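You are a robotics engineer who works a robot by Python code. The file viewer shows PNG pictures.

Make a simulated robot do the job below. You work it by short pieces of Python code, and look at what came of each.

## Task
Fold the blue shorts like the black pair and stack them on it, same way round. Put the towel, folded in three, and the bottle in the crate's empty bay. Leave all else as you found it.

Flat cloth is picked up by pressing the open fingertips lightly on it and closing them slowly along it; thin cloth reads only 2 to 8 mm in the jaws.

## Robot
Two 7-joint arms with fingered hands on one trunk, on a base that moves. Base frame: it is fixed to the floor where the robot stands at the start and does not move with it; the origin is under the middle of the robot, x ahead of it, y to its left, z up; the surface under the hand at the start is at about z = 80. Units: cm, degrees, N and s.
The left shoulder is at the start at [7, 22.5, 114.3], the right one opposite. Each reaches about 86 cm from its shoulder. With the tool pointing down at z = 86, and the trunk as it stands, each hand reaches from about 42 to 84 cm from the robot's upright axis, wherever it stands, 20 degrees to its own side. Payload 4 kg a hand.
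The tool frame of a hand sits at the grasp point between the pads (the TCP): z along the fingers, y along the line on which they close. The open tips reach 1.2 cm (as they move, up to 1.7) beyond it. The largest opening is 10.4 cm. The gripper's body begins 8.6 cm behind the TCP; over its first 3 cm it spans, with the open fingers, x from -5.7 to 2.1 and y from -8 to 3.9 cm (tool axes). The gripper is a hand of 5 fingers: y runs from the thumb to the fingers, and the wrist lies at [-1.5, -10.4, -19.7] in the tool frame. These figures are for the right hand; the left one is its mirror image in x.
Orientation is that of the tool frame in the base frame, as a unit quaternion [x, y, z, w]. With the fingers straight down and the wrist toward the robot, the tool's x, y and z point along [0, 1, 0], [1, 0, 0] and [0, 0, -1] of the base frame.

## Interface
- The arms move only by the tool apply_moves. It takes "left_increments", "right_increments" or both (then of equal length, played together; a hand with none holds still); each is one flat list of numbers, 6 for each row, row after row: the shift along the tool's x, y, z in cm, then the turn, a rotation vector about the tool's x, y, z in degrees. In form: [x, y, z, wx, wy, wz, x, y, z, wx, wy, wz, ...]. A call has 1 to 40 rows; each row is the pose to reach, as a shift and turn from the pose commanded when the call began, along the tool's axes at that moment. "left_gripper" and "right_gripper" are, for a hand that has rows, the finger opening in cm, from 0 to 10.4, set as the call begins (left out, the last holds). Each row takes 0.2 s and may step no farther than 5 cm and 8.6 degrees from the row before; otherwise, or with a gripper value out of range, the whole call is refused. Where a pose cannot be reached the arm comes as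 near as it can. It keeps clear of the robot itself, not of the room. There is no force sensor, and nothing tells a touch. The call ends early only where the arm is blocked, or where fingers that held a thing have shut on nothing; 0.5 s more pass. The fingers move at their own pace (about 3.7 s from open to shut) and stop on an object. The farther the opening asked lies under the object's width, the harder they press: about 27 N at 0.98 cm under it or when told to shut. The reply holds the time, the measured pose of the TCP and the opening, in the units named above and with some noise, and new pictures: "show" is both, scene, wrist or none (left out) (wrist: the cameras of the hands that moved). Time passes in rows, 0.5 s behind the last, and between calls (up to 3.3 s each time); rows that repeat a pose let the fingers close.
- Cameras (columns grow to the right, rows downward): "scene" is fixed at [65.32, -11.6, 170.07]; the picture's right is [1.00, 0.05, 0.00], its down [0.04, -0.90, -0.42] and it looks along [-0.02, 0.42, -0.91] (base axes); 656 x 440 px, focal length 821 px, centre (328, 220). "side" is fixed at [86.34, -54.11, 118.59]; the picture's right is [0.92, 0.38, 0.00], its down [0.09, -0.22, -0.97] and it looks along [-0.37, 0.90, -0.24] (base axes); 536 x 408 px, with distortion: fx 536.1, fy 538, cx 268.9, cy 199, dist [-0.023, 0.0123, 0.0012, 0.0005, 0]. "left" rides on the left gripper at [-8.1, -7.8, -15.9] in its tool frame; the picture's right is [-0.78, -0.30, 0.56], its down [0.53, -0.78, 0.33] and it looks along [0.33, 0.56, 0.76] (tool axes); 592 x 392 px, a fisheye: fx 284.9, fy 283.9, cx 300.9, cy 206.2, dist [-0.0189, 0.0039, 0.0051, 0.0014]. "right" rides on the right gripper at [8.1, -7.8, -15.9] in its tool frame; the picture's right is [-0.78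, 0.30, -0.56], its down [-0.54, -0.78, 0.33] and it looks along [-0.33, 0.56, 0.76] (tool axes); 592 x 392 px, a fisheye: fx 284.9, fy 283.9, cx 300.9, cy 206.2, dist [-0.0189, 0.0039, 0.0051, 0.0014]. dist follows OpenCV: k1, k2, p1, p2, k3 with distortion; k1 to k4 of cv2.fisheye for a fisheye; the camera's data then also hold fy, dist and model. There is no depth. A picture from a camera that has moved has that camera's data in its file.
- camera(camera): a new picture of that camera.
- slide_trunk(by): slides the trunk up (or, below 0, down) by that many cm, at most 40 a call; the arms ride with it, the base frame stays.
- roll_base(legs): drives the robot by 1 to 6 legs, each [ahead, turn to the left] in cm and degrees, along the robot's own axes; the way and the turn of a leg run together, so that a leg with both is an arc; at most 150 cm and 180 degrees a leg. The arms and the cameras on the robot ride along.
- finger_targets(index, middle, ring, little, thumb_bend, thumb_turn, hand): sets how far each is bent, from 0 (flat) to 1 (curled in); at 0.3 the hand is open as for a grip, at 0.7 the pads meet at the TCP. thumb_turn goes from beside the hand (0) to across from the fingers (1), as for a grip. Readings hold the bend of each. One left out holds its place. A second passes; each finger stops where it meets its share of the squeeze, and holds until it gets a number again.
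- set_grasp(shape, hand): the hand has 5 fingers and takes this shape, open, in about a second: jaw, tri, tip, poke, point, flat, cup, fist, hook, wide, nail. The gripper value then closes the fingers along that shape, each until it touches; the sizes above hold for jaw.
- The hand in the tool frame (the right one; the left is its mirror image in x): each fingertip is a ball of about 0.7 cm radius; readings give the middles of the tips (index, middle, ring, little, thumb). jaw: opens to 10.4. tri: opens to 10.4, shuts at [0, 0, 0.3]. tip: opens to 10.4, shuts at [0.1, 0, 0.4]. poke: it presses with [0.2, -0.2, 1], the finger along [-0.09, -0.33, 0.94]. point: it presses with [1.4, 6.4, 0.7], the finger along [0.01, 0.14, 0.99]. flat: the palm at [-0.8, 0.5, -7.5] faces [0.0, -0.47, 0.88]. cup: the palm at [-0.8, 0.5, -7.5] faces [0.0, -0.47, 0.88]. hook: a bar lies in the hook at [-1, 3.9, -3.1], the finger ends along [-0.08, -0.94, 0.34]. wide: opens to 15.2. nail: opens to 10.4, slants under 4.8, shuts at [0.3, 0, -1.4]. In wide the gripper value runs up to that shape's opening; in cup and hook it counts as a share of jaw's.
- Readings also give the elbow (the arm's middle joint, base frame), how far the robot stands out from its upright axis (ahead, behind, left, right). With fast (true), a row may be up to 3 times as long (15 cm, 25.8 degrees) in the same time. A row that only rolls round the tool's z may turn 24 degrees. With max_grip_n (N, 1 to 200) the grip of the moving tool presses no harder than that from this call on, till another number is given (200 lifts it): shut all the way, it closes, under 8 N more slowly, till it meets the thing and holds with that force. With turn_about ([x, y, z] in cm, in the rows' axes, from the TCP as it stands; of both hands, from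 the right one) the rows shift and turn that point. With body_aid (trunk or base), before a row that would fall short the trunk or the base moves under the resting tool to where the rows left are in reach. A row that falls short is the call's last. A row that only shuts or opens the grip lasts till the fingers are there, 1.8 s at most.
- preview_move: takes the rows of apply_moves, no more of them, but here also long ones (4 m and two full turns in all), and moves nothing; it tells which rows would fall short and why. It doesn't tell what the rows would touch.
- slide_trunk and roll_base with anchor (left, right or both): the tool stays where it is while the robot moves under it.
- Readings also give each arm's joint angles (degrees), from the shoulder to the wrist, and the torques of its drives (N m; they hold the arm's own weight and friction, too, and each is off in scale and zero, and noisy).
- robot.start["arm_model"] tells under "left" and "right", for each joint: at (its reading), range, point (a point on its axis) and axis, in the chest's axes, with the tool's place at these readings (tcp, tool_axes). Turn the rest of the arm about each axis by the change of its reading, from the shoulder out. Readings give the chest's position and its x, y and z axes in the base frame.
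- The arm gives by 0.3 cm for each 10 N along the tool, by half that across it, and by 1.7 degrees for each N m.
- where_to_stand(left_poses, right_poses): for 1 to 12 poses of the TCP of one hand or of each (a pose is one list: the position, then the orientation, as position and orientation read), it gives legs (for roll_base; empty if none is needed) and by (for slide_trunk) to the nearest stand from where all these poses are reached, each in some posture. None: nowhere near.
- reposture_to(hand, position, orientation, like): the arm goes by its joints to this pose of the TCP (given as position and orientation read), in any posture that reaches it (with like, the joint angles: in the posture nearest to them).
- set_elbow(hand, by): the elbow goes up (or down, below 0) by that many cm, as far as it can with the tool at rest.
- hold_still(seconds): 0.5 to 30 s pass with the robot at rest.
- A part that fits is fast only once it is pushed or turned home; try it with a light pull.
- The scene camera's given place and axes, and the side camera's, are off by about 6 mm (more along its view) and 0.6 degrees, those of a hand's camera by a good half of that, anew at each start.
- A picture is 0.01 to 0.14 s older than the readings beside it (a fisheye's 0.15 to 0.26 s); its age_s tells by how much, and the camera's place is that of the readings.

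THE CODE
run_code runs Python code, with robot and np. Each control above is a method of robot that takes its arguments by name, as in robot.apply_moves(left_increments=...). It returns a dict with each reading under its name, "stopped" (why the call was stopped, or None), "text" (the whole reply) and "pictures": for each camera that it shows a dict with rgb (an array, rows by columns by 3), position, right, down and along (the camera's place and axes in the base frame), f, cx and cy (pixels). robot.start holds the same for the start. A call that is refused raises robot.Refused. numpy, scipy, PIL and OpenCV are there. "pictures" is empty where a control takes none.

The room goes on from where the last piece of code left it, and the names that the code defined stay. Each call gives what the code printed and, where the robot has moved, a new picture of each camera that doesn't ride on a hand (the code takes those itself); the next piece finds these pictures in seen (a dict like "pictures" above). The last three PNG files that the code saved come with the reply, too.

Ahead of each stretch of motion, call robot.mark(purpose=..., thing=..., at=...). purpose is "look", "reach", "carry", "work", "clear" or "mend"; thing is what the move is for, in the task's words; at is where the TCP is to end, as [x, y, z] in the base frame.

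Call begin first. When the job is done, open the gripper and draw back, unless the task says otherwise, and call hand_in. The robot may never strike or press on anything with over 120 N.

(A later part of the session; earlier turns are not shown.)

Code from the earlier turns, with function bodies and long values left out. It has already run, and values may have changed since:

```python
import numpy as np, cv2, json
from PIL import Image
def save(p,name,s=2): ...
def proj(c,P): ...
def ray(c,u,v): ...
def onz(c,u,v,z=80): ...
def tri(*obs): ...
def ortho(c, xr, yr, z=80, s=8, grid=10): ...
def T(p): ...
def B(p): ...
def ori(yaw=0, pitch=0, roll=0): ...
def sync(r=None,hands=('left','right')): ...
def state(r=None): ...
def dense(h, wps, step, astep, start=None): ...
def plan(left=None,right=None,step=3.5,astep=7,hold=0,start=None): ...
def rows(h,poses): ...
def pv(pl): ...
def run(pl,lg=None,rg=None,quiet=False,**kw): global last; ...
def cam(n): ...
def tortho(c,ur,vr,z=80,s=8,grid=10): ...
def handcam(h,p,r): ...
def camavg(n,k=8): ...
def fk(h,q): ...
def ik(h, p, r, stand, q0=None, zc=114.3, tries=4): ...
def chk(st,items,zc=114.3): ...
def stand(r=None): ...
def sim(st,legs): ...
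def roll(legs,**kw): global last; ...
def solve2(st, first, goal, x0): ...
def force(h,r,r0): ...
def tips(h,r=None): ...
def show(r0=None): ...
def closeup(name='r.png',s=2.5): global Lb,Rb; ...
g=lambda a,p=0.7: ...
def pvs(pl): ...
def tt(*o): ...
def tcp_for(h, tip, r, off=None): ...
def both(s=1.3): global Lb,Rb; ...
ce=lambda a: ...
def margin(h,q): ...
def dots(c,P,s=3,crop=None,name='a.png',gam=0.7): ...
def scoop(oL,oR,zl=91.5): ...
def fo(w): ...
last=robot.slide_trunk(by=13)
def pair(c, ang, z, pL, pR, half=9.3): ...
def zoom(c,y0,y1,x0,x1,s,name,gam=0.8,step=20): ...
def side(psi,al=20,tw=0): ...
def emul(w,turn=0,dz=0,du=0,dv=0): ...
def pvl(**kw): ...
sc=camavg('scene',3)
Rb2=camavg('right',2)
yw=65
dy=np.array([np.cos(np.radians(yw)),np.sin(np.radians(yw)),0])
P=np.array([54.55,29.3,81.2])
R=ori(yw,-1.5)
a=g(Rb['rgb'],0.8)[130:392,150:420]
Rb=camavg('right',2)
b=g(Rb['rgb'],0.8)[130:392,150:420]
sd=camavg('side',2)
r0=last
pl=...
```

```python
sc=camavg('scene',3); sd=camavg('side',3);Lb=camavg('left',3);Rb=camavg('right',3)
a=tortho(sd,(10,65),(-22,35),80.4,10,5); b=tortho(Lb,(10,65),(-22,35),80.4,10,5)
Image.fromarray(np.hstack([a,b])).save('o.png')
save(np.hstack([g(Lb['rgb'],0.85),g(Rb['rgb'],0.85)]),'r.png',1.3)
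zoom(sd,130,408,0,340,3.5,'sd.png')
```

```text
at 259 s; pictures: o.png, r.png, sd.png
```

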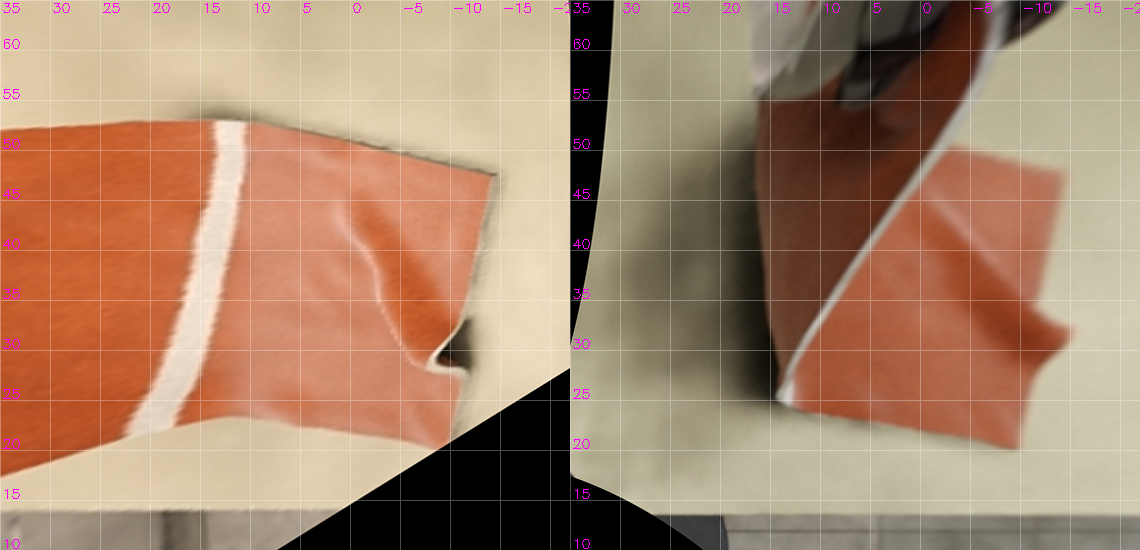

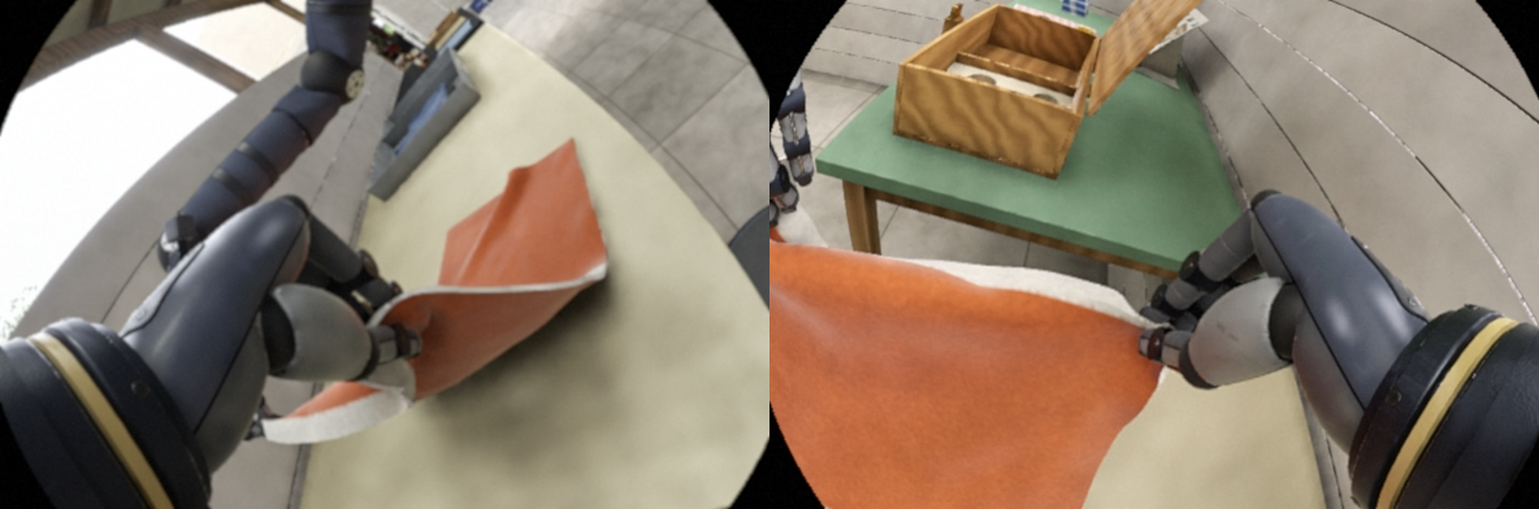

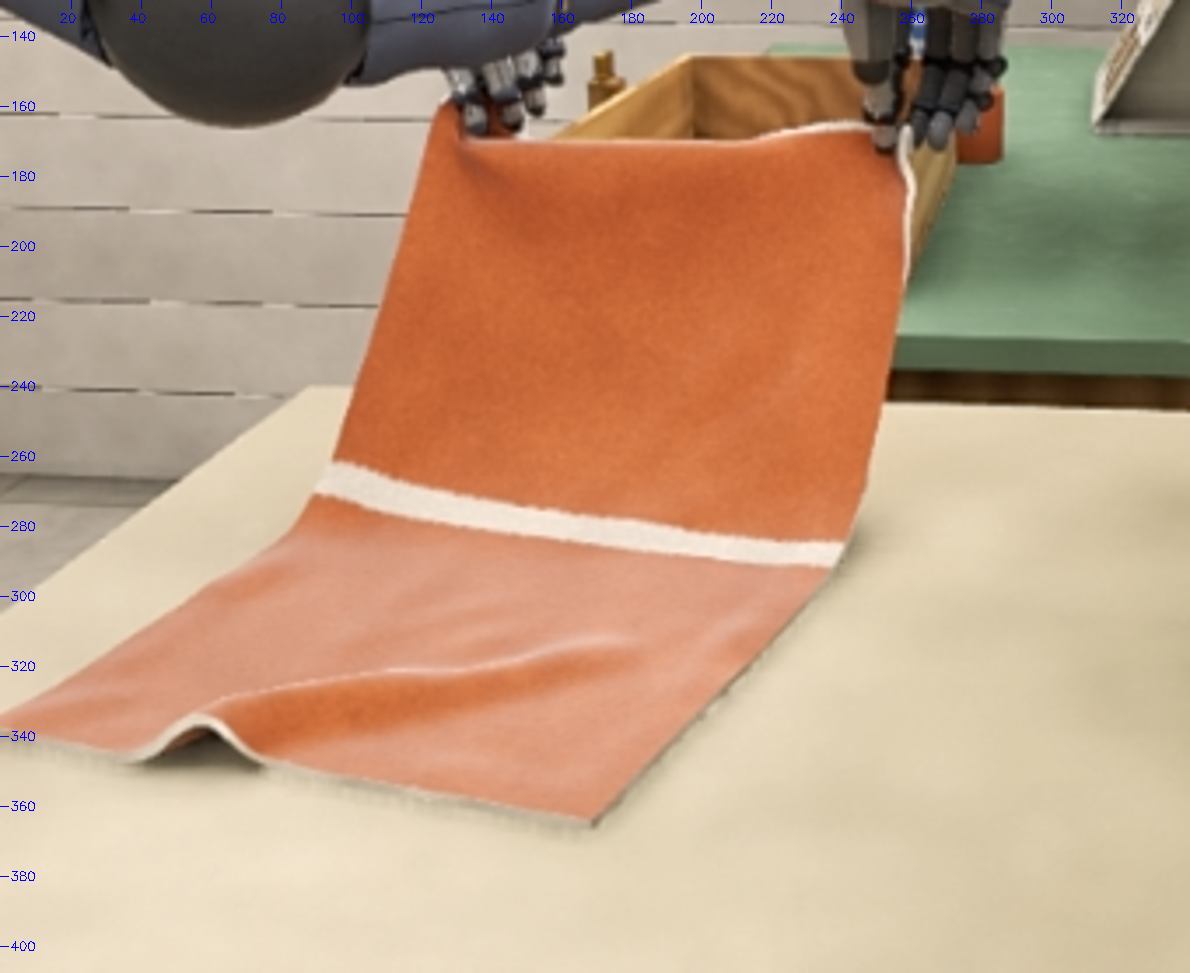

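```python
pl=plan(left=[((31,23,118),ori(-88,28,28)),((31,24,131),ori(-90,28,32)),((31,29,135),ori(-90,28,32))],
        right=[((55.6,23,118),ori(82,28,18)),((55.8,24,131),ori(85,32,20)),((55.8,29,135),ori(85,34,20))],step=2.0,astep=6)
p=pvs(pl);print(len(pl['left']),p)
if 'every row' in p:
    r0=last
    run(pl);show(r0)
    both(1.3)
```

```text
21 every row is in reach
left T [ 30.95  29.11 135.  ] cmdT [ 31.  29. 135.] angerr 0.3 w 0.0 q [87.2, 62.2, -48.3, 113.9, -38.7, 65.0, 116.1] elb [  6.  63. 128.]
right T [ 55.78  29.14 134.98] cmdT [ 55.8  29.  135. ] angerr 0.2 w 0.0 q [87.2, 9.4, -41.2, 55.3, 101.4, -68.6, -16.8] elb [ 40.  -9. 127.]
t 263.2 stopped None base [-6.4, 6.44, 30.3] chest [-6.86, 6.23, 127.22]
left tips [[30.48, 28.0, 134.6], [32.25, 28.8, 135.37], [33.3, 29.04, 136.47], [33.96, 29.51, 138.27], [31.1, 29.42, 134.35]] bend [0.65, 0.71, 0.72, 0.72, 0.7, 1.0] F [-9.2 12.5 -5. ]
right tips [[55.29, 29.62, 134.98], [56.7, 29.4, 134.41], [58.21, 28.89, 133.96], [60.14, 28.24, 134.52], [55.49, 28.48, 134.19]] bend [0.69, 0.71, 0.72, 0.72, 0.69, 1.0] F [-3.   2.3 -1.3]
at 263 s; pictures: scene, side, r.png
```

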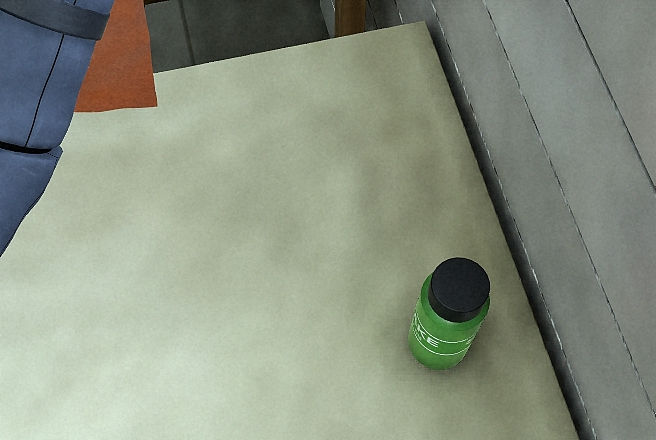

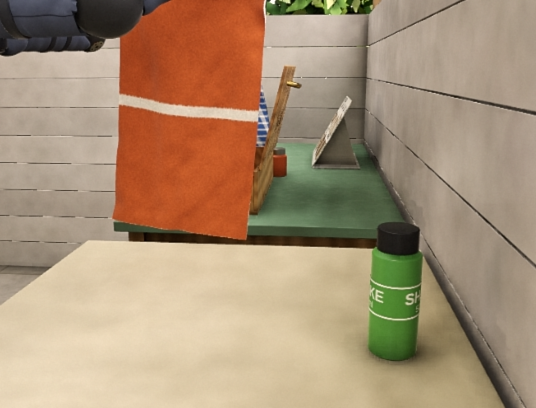

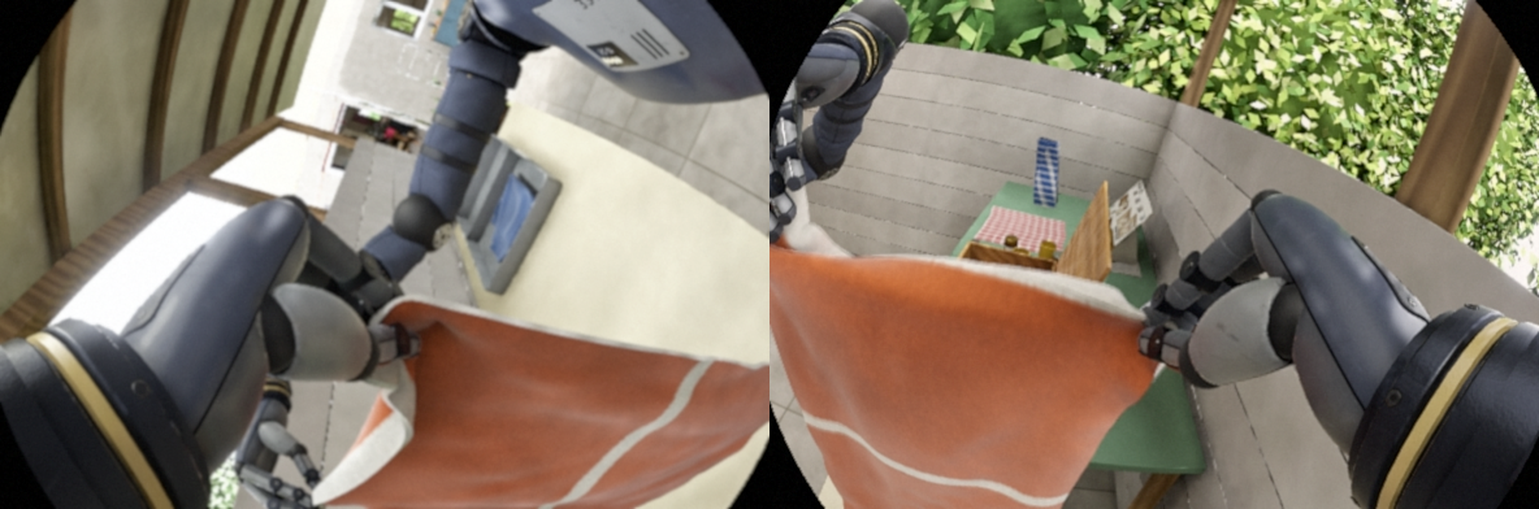

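```python
for k in range(3):
    sc=cam('scene'); sd=cam('side')
Lb=cam('left');Rb=cam('right')
zoom(sd,0,260,90,290,4,'sd.png');zoom(sc,0,140,40,200,5,'sc.png')
save(np.hstack([g(Lb['rgb'],0.85),g(Rb['rgb'],0.85)]),'r.png',1.3)
def onv(c,x,y,v):
    a=T(c['position']);b=T(onz(c,x,y,T(c['position'])[2]-10)) if y>100 or c is not sd else None
    return None
```

```text
at 267 s; pictures: sd.png, sc.png, r.png
```

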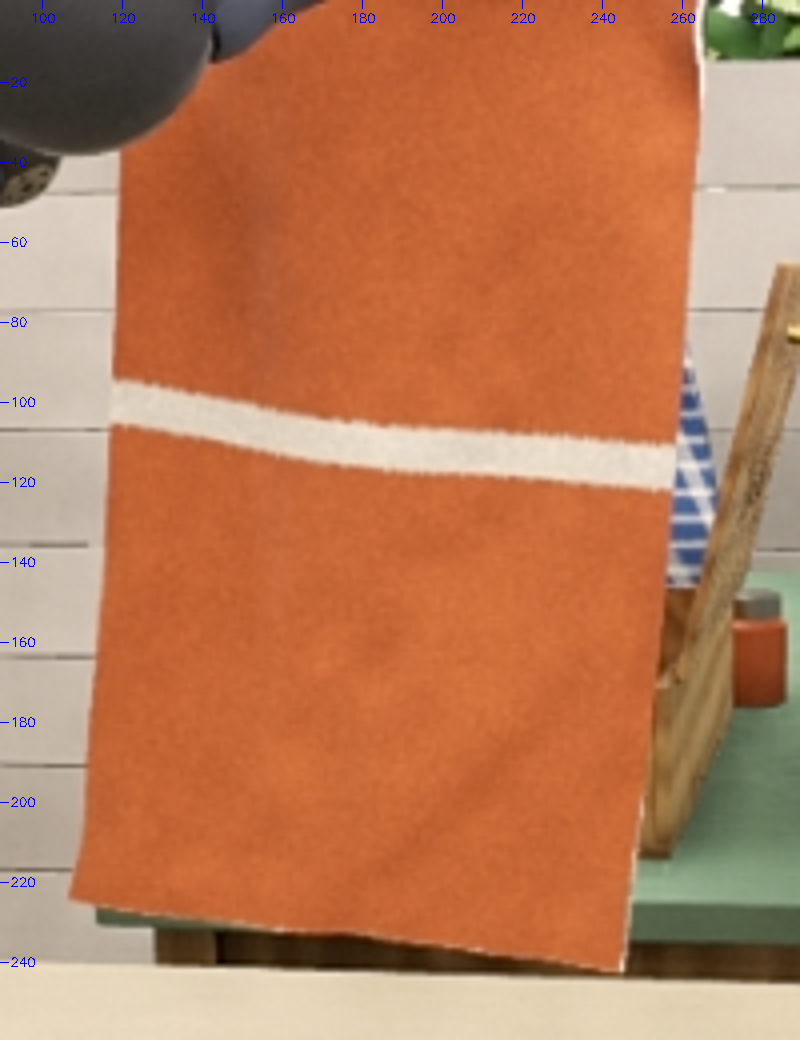

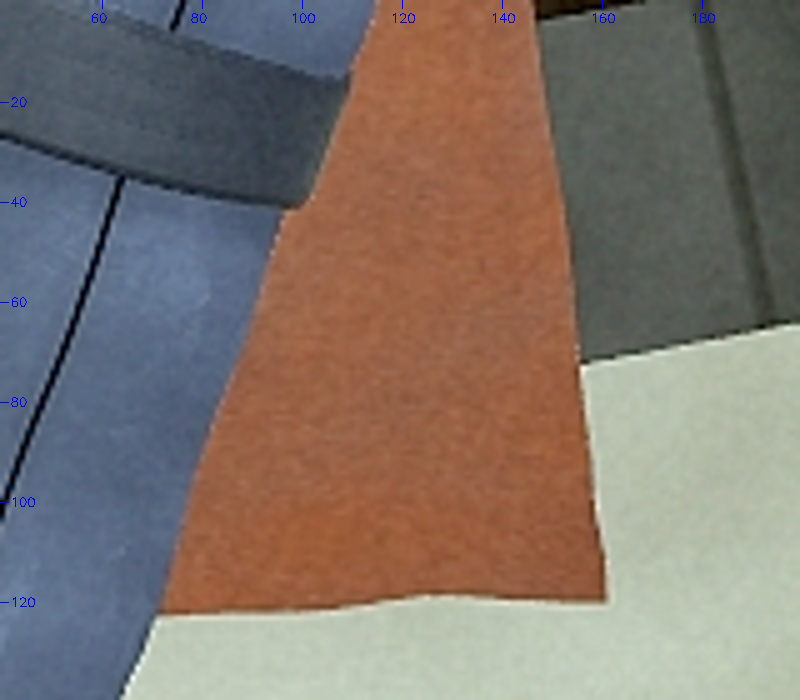

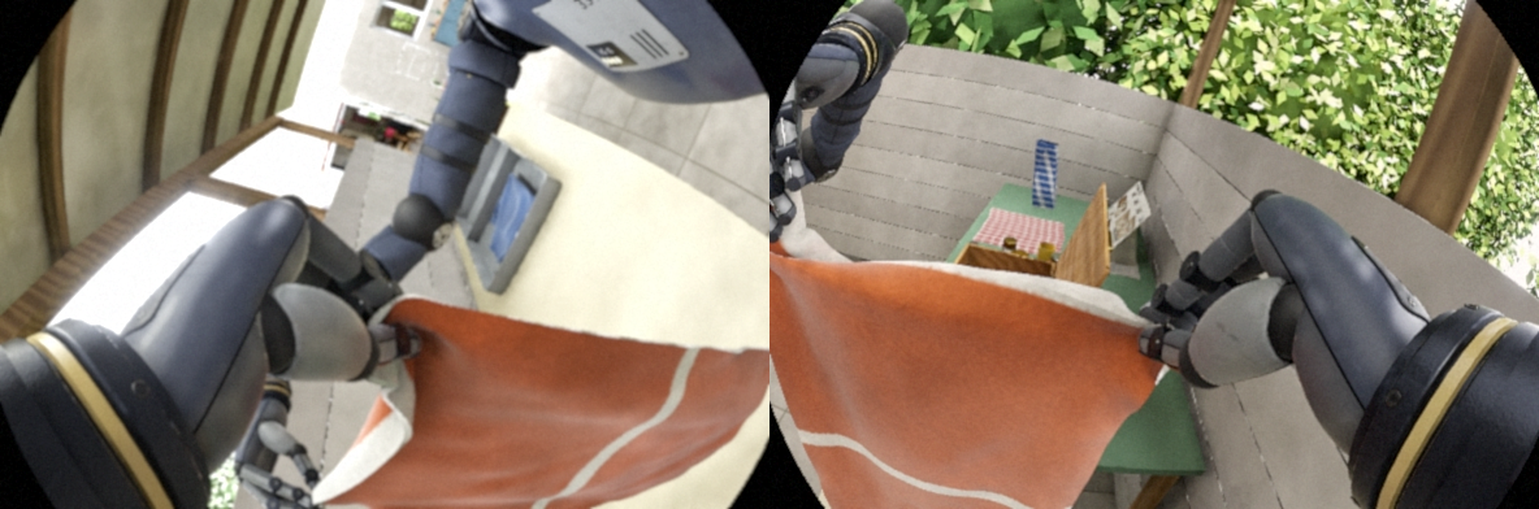

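```python
def onv(c,x,y,v):
    o=T(c['position']);d=T(ray(c,x,y));return (o+d*(v-o[1])/d[1]).round(1)
print('D',tt((sc,160.5,120),(sd,245,242)))
print('stripe near',tt((sd,117,100),(Lb,693/1.3,349/1.3)))
for n,p in (('D',(245,242)),('B',(107,224.5)),('sn',(117,100)),('sf',(258,116.5))):
    print(n,[onv(sd,*p,v).tolist() for v in (26,29,32)])
```

```text
D (array([52. , 27.3, 84. ]), [0.25, 0.25])
stripe near (array([ 26.2,  28.9, 112.5]), [0.38, 0.38])
D [[52.0, 26.0, 84.4], [51.5, 29.0, 83.4], [51.1, 32.0, 82.4]]
B [[23.1, 26.0, 87.2], [21.8, 29.0, 86.3], [20.5, 32.0, 85.4]]
sn [[27.0, 26.0, 112.6], [25.8, 29.0, 112.5], [24.6, 32.0, 112.3]]
sf [[54.7, 26.0, 109.6], [54.4, 29.0, 109.4], [54.0, 32.0, 109.1]]
at 267 s; pictures: none, as the robot has not moved
```

```python
L1=[((31,28.3,129.8),ori(-90,25,32)),((31,26,126.9),ori(-90,25,32)),((31,-6,96.9),ori(-90,28,30))]
R1=[((55.8,28.3,132.4),ori(85,32,20)),((55.8,26,129.5),ori(85,32,20)),((55.8,-6,99.5),ori(85,10,20))]
L2=[((31,-2,92),ori(-90,28,30)),((31,3,85.5),ori(-90,30,28)),((31,4.5,82.6),ori(-90,30,25))]
R2=[((55.8,-0.5,94),ori(85,0,18)),((55.8,5.3,86.3),ori(85,-12,15)),((55.8,7,82.4),ori(85,-20,12))]
print(pvl(left=L1+L2,right=R1+R2))
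pl=plan(left=L1,right=R1,step=2.1,astep=6)
p=pvs(pl);print(len(pl['left']),p)
if 'every row' in p:
    robot.mark(purpose='work',thing='towel, lay it flat up to the first fold line',at=B((55.8,-6,99.5)).tolist())
    run(pl)
    both(1.3)
```

```text
20 every row is in reach
26 every row is in reach
left T [31.06 -6.   96.89] cmdT [31.  -6.  96.9] angerr 0.2 w 0.0 q [42.9, 12.8, -81.3, 110.9, -133.3, 33.1, 146.2] elb [ 17.  42. 104.]
right T [55.74 -6.04 99.5 ] cmdT [55.8 -6.  99.5] angerr 0.3 w 0.0 q [52.5, 44.7, -41.0, 63.7, 107.8, -88.1, -54.8] elb [ 32. -29. 114.]
t 272.7 stopped None base [-6.4, 6.44, 30.3] chest [-6.81, 6.14, 127.26]
at 273 s; pictures: scene, side, r.png
```

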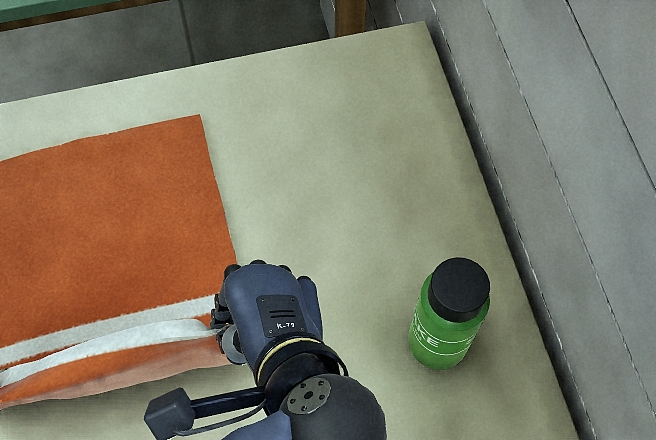

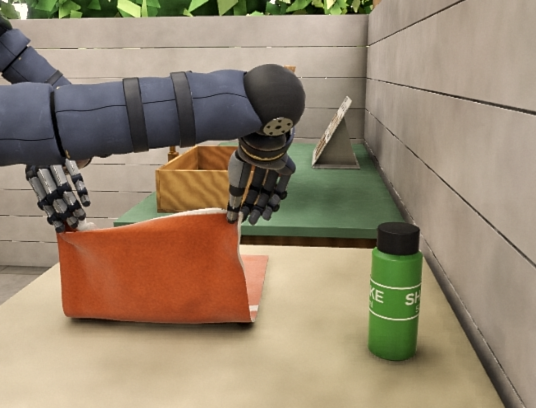

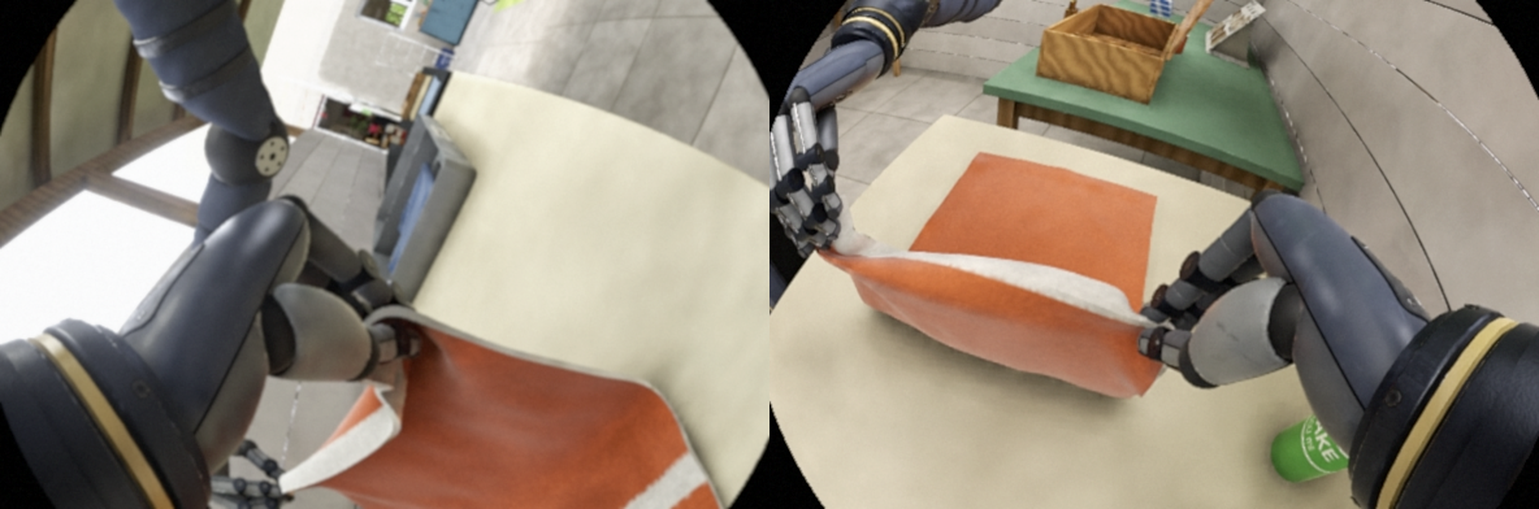

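```python
sc=camavg('scene',3); sd=camavg('side',3);Lb=camavg('left',3);Rb=camavg('right',3)
a=tortho(sc,(20,65),(-14,36),80.4,12,5); b=tortho(Rb,(20,65),(-14,36),80.4,12,5)
Image.fromarray(np.hstack([a,b])).save('o.png')
zoom(Rb,100,320,0,330,4,'r.png')
zoom(sd,170,340,30,300,4.5,'sd.png')
print('D',T(onz(sc,200,114.5,80.4)).round(1),T(onz(Rb,(1157-770)/1.3,197/1.3,80.4)).round(1),'B',T(onz(Rb,(979-770)/1.3,152/1.3,80.4)).round(1))
```

```text
D [57.  29.3 80.4] [56.8 30.7 80.4] B [26.6 29.5 80.4]
at 273 s; pictures: o.png, r.png, sd.png
```

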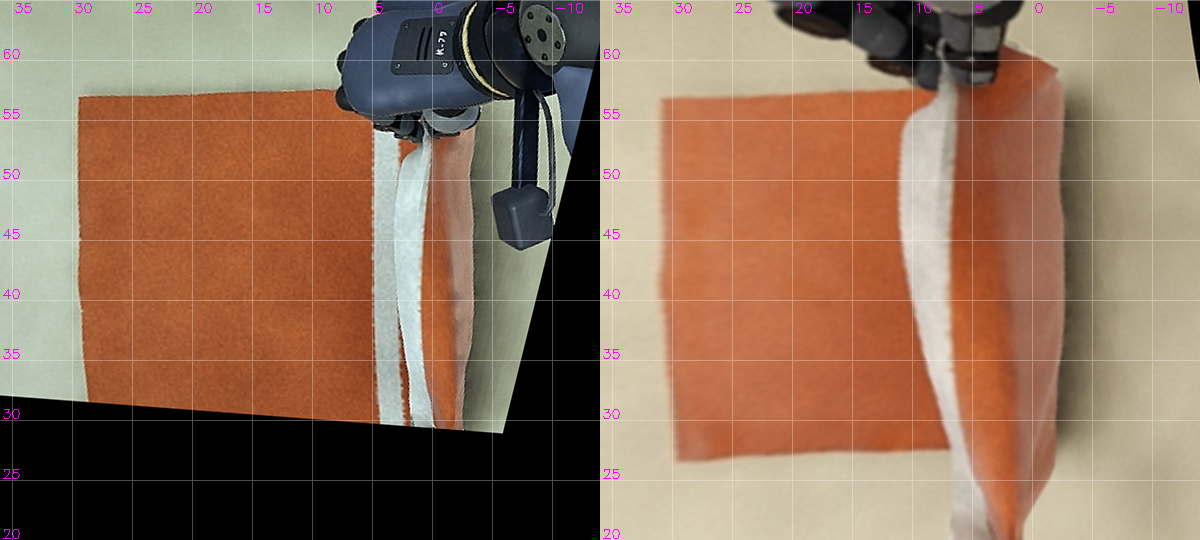

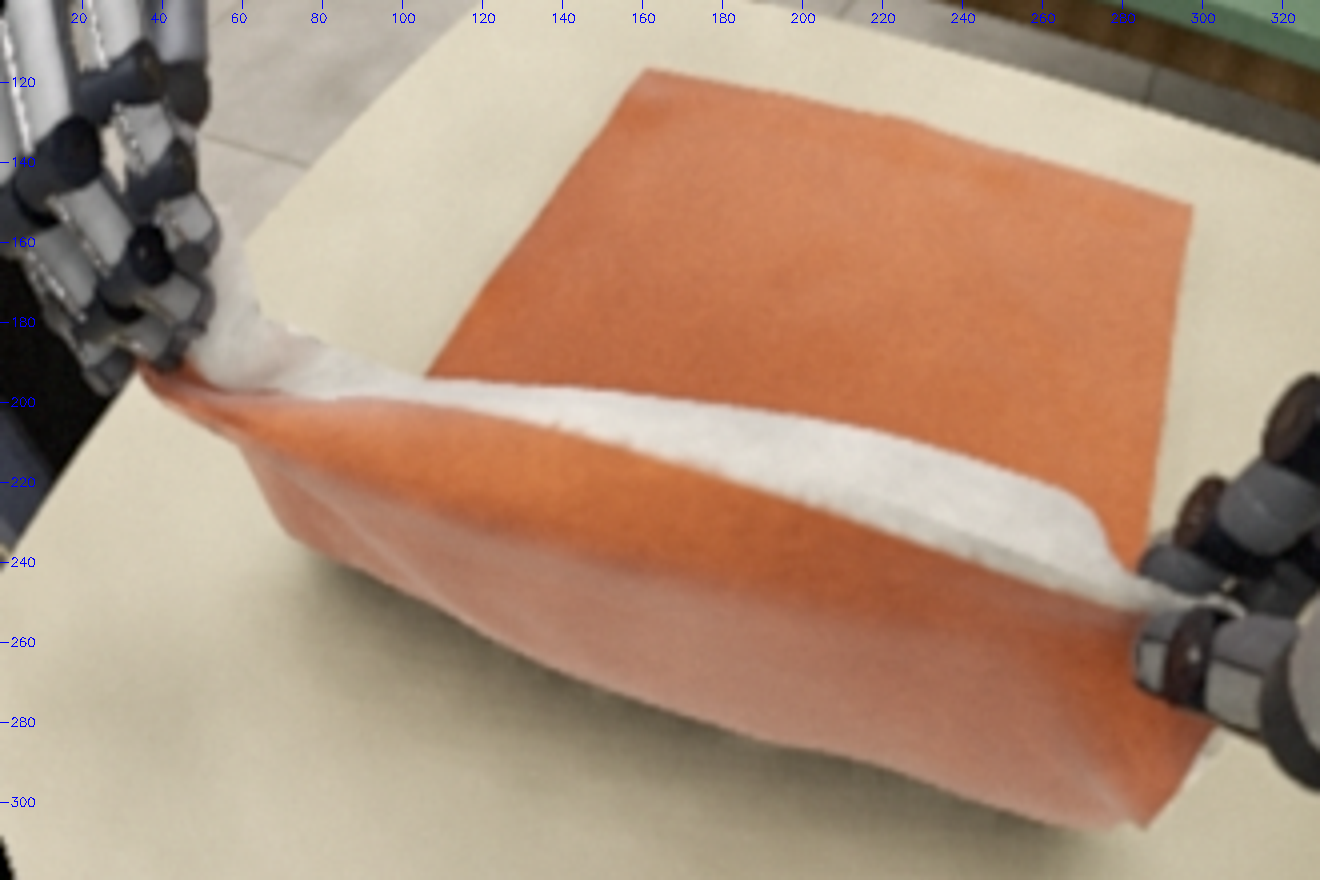

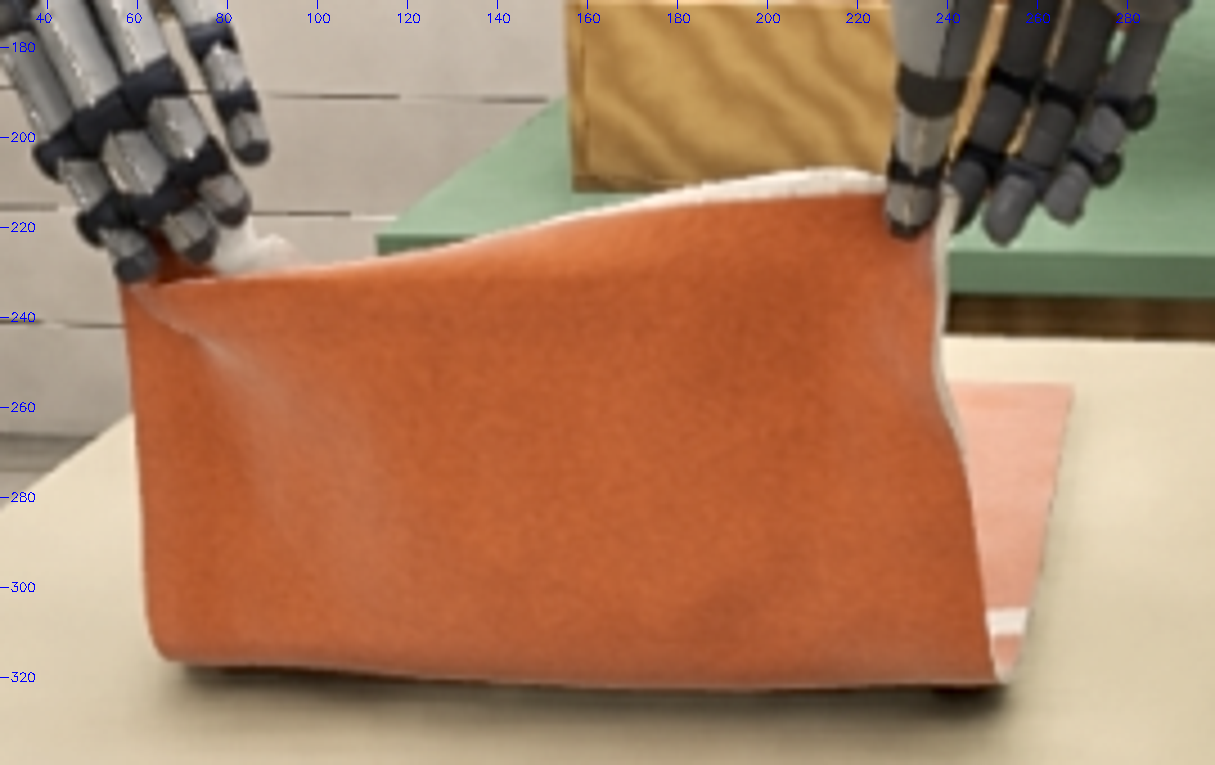

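```python
robot.mark(purpose='work',thing='towel, first fold',at=B((56,8.3,82.6)).tolist())
L2=[((31,-2.5,91.5),ori(-90,28,30)),((30.9,3.5,85.5),ori(-90,32,26)),((30.8,5.8,82.7),ori(-90,35,22))]
R2=[((55.8,-1.3,93.5),ori(85,0,18)),((55.9,5.8,86.2),ori(85,-14,14)),((56,8.3,82.6),ori(85,-22,10))]
pl=plan(left=L2,right=R2,step=1.6,astep=5)
p=pvs(pl);print(len(pl['left']),p)
if 'every row' in p:
    run(pl);show()
    sc=camavg('scene',2); sd=camavg('side',2);both(1.3)
    a=tortho(sc,(20,65),(-14,36),80.8,12,5); b=tortho(sd,(20,65),(-14,36),80.8,12,5)
    Image.fromarray(np.hstack([a,b])).save('o.png')
    zoom(sd,220,360,0,300,4,'sd.png')
```

```text
15 every row is in reach
left T [31.06  5.91 82.7 ] cmdT [30.8  5.8 82.7] angerr 0.3 w 0.0 q [73.6, 14.4, -138.3, 92.4, -114.9, -31.8, 154.9] elb [ 25.  45. 117.]
right T [55.9   8.22 82.59] cmdT [56.   8.3 82.6] angerr 0.3 w 0.0 q [59.4, 14.2, -65.3, 42.3, 76.7, -75.9, -49.4] elb [ 36. -12. 111.]
t 277.1 stopped None base [-6.4, 6.44, 30.3] chest [-6.79, 6.07, 127.22]
left tips [[30.48, 4.8, 82.51], [32.39, 5.57, 82.87], [33.62, 5.86, 83.75], [34.6, 6.47, 85.36], [31.43, 6.19, 82.11]] bend [0.65, 0.71, 0.72, 0.72, 0.7, 1.0] F 
right tips [[55.34, 8.37, 82.23], [56.85, 8.15, 82.0], [58.48, 7.89, 82.08], [60.36, 8.46, 82.85], [55.85, 7.16, 82.71]] bend [0.69, 0.71, 0.72, 0.72, 0.69, 1.0] F
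at 277 s; pictures: scene, side, r.png, o.png, sd.png
```

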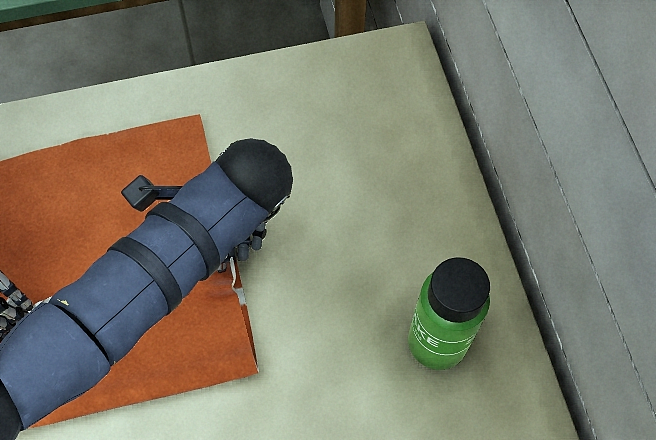

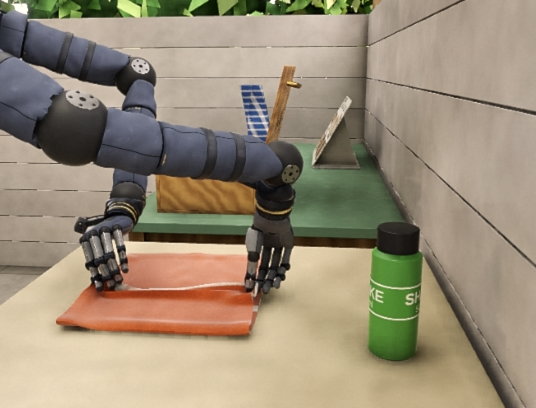

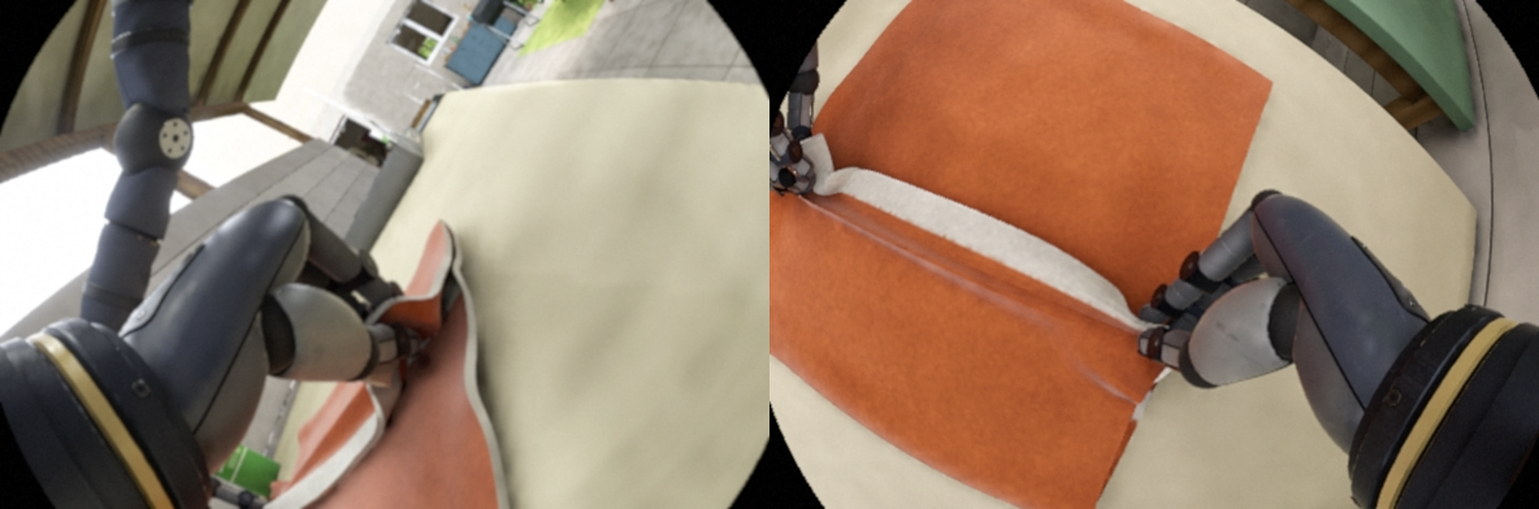

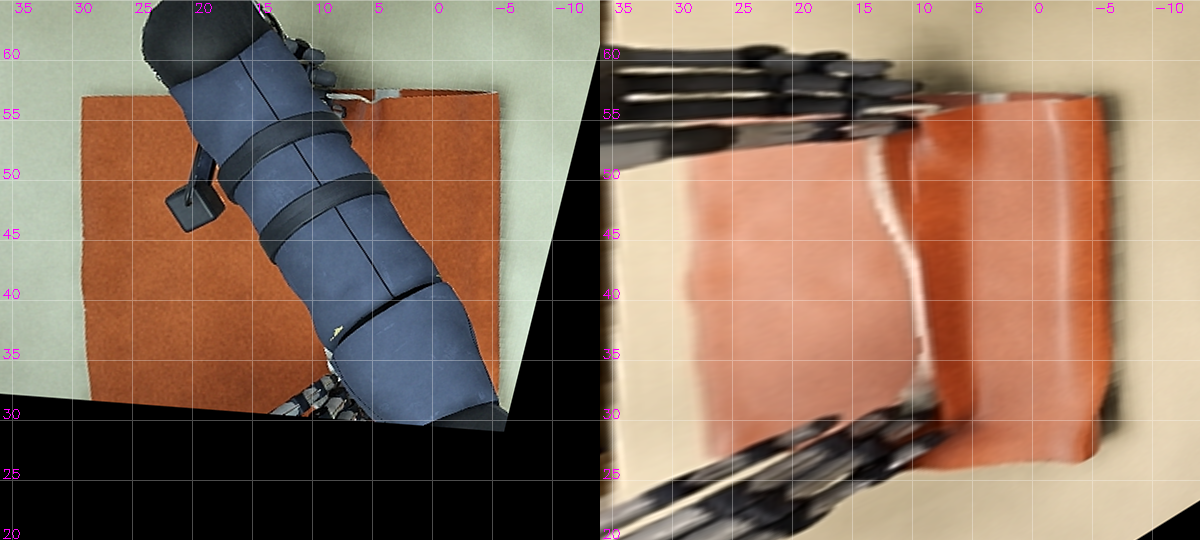

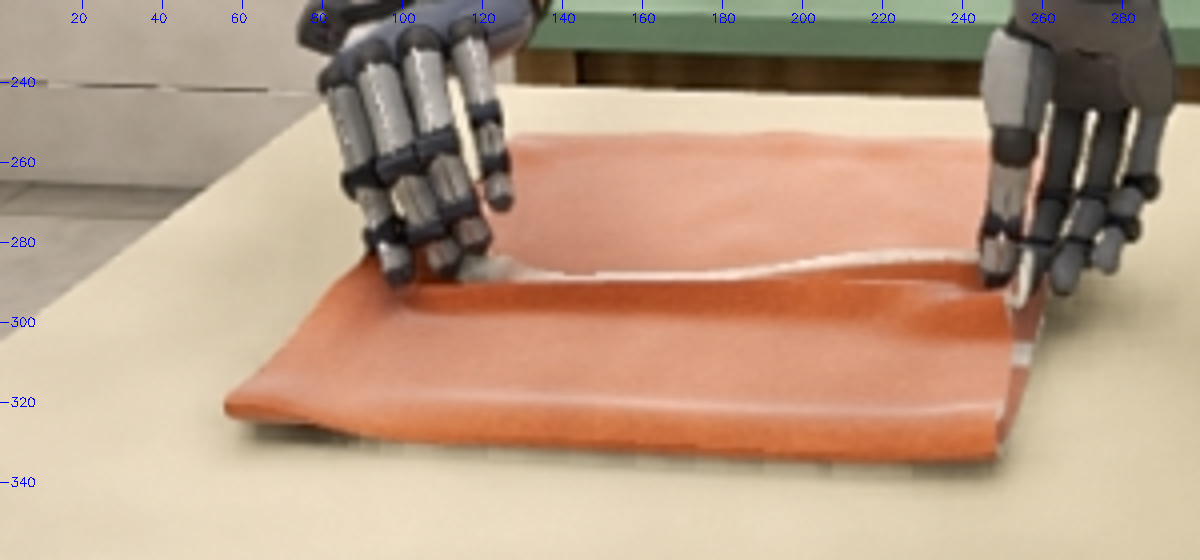

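```python
robot.mark(purpose='clear',thing='towel, first flap',at=B((56,13,84)).tolist())
pl=plan(left=[((30.8,7.6,83.2),ori(-90,32,18)),((30.8,11,83.6),ori(-90,25,12))],right=[((56,9.9,82.9),ori(85,-19,8)),((56,13,83.3),ori(85,-12,5))],step=0.5,astep=5)
pl2=plan(left=[((30,17,87),ori(-82,14,5)),((28.8,26.8,86),ori(-70,2,0))],right=[((55.5,18.5,87),ori(77,-5,2)),((55,27.8,86),ori(65,-2,0))],step=2.5,astep=6,start={h:pl[h][-1] for h in pl})
print(len(pl['left']),pvs({h:pl[h]+pl2[h] for h in pl}))
run(pl,lg=5.4,rg=5.4,quiet=True)
robot.mark(purpose='reach',thing='towel, plain corners',at=B((55,28.5,81.2)).tolist())
run(pl2);show()
sc=camavg('scene',2); sd=camavg('side',2);both(1.3)
zoom(sd,220,360,0,300,4,'sd.png')
```

```text
11 every row is in reach
left T [28.77 26.74 85.99] cmdT [28.8 26.8 86. ] angerr 0.2 w 5.39 q [81.3, 49.0, -123.7, 116.1, -102.8, 19.3, 161.7] elb [ 13.  60. 123.]
right T [54.99 27.84 85.97] cmdT [55.  27.8 86. ] angerr 0.1 w 5.42 q [56.0, 5.4, -66.0, 56.2, 56.1, -51.2, -8.4] elb [ 35.  -7. 109.]
t 282.4 stopped None base [-6.4, 6.44, 30.3] chest [-6.78, 6.11, 127.19]
left tips [[29.5, 23.34, 85.77], [30.91, 23.86, 85.75], [32.5, 24.39, 86.06], [34.06, 24.77, 87.31], [27.61, 30.06, 85.55]] bend [0.49, 0.49, 0.49, 0.49, 0.5, 1.0] F 
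right tips [[55.81, 31.1, 85.51], [57.4, 30.37, 85.46], [58.96, 29.87, 85.82], [60.33, 29.39, 87.15], [53.47, 24.7, 85.8]] bend [0.49, 0.5, 0.49, 0.49, 0.48, 1.0] F
at 282 s; pictures: scene, side, r.png, sd.png
```

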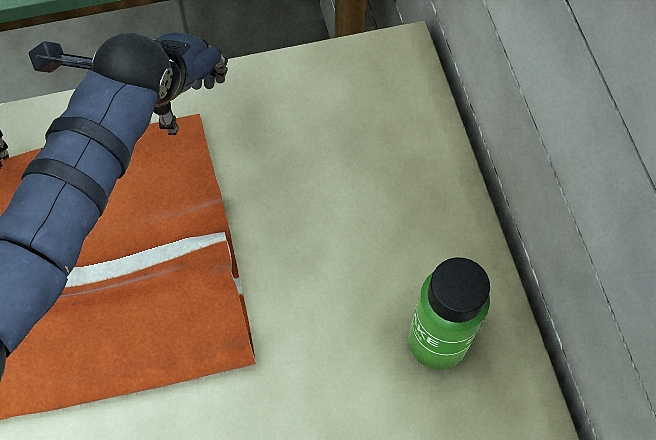

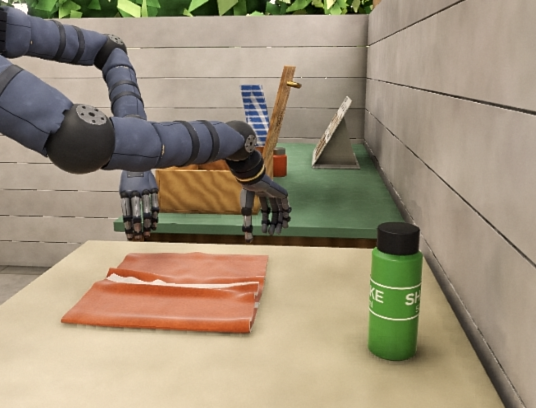

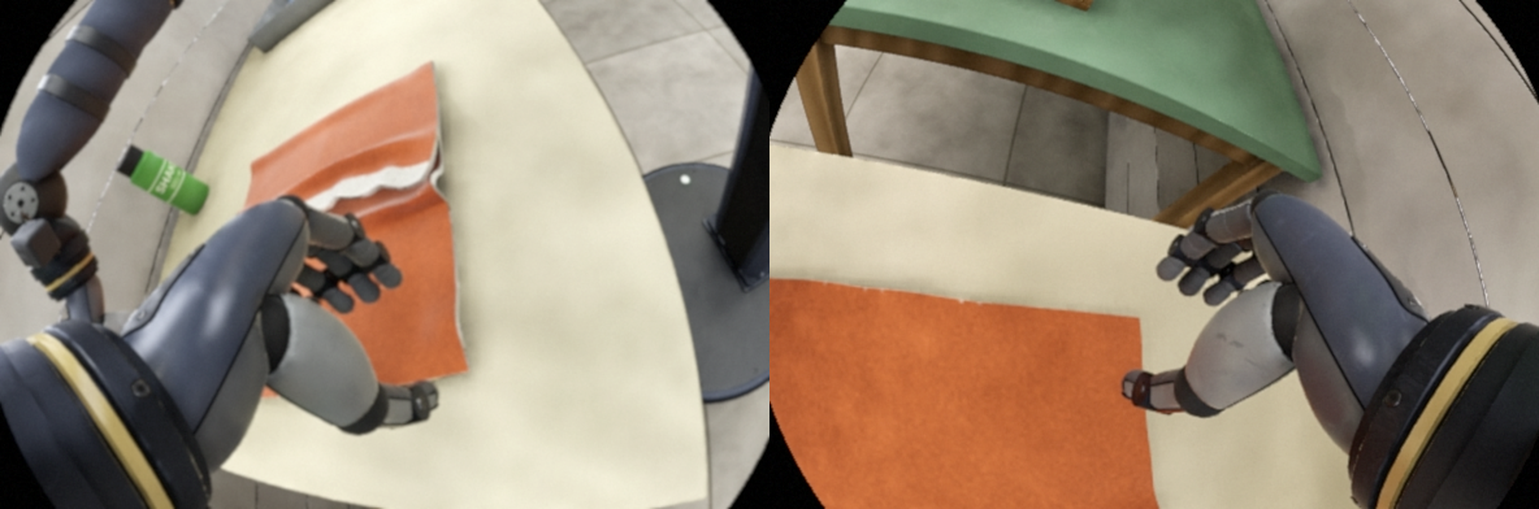

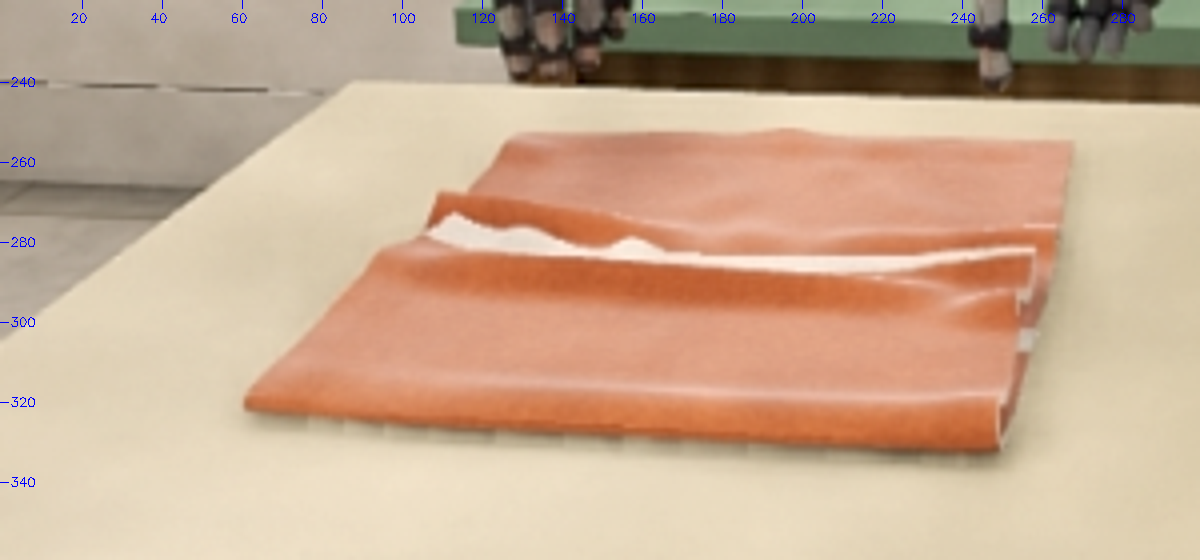

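```python
sc=camavg('scene',3); sd=camavg('side',3);Lb=camavg('left',3);Rb=camavg('right',3)
a=tortho(sc,(20,65),(-12,36),80.6,11,5); b=tortho(Lb,(20,65),(-12,36),80.6,11,5); c=tortho(Rb,(20,65),(-12,36),80.5,11,5)
Image.fromarray(np.hstack([a,b,c])).save('o.png')
zoom(Lb,30,330,160,400,4,'r.png')
print('B',T(onz(Lb,466/1.3,371/1.3,80.4)).round(2),'D',T(onz(Rb,(1140-770)/1.3,318/1.3,80.4)).round(2),T(onz(sc,200,114.5,80.4)).round(2))
```

```text
B [27.26 28.08 80.4 ] D [57.21 30.1  80.4 ] [57.01 29.34 80.4 ]
at 282 s; pictures: o.png, r.png
```

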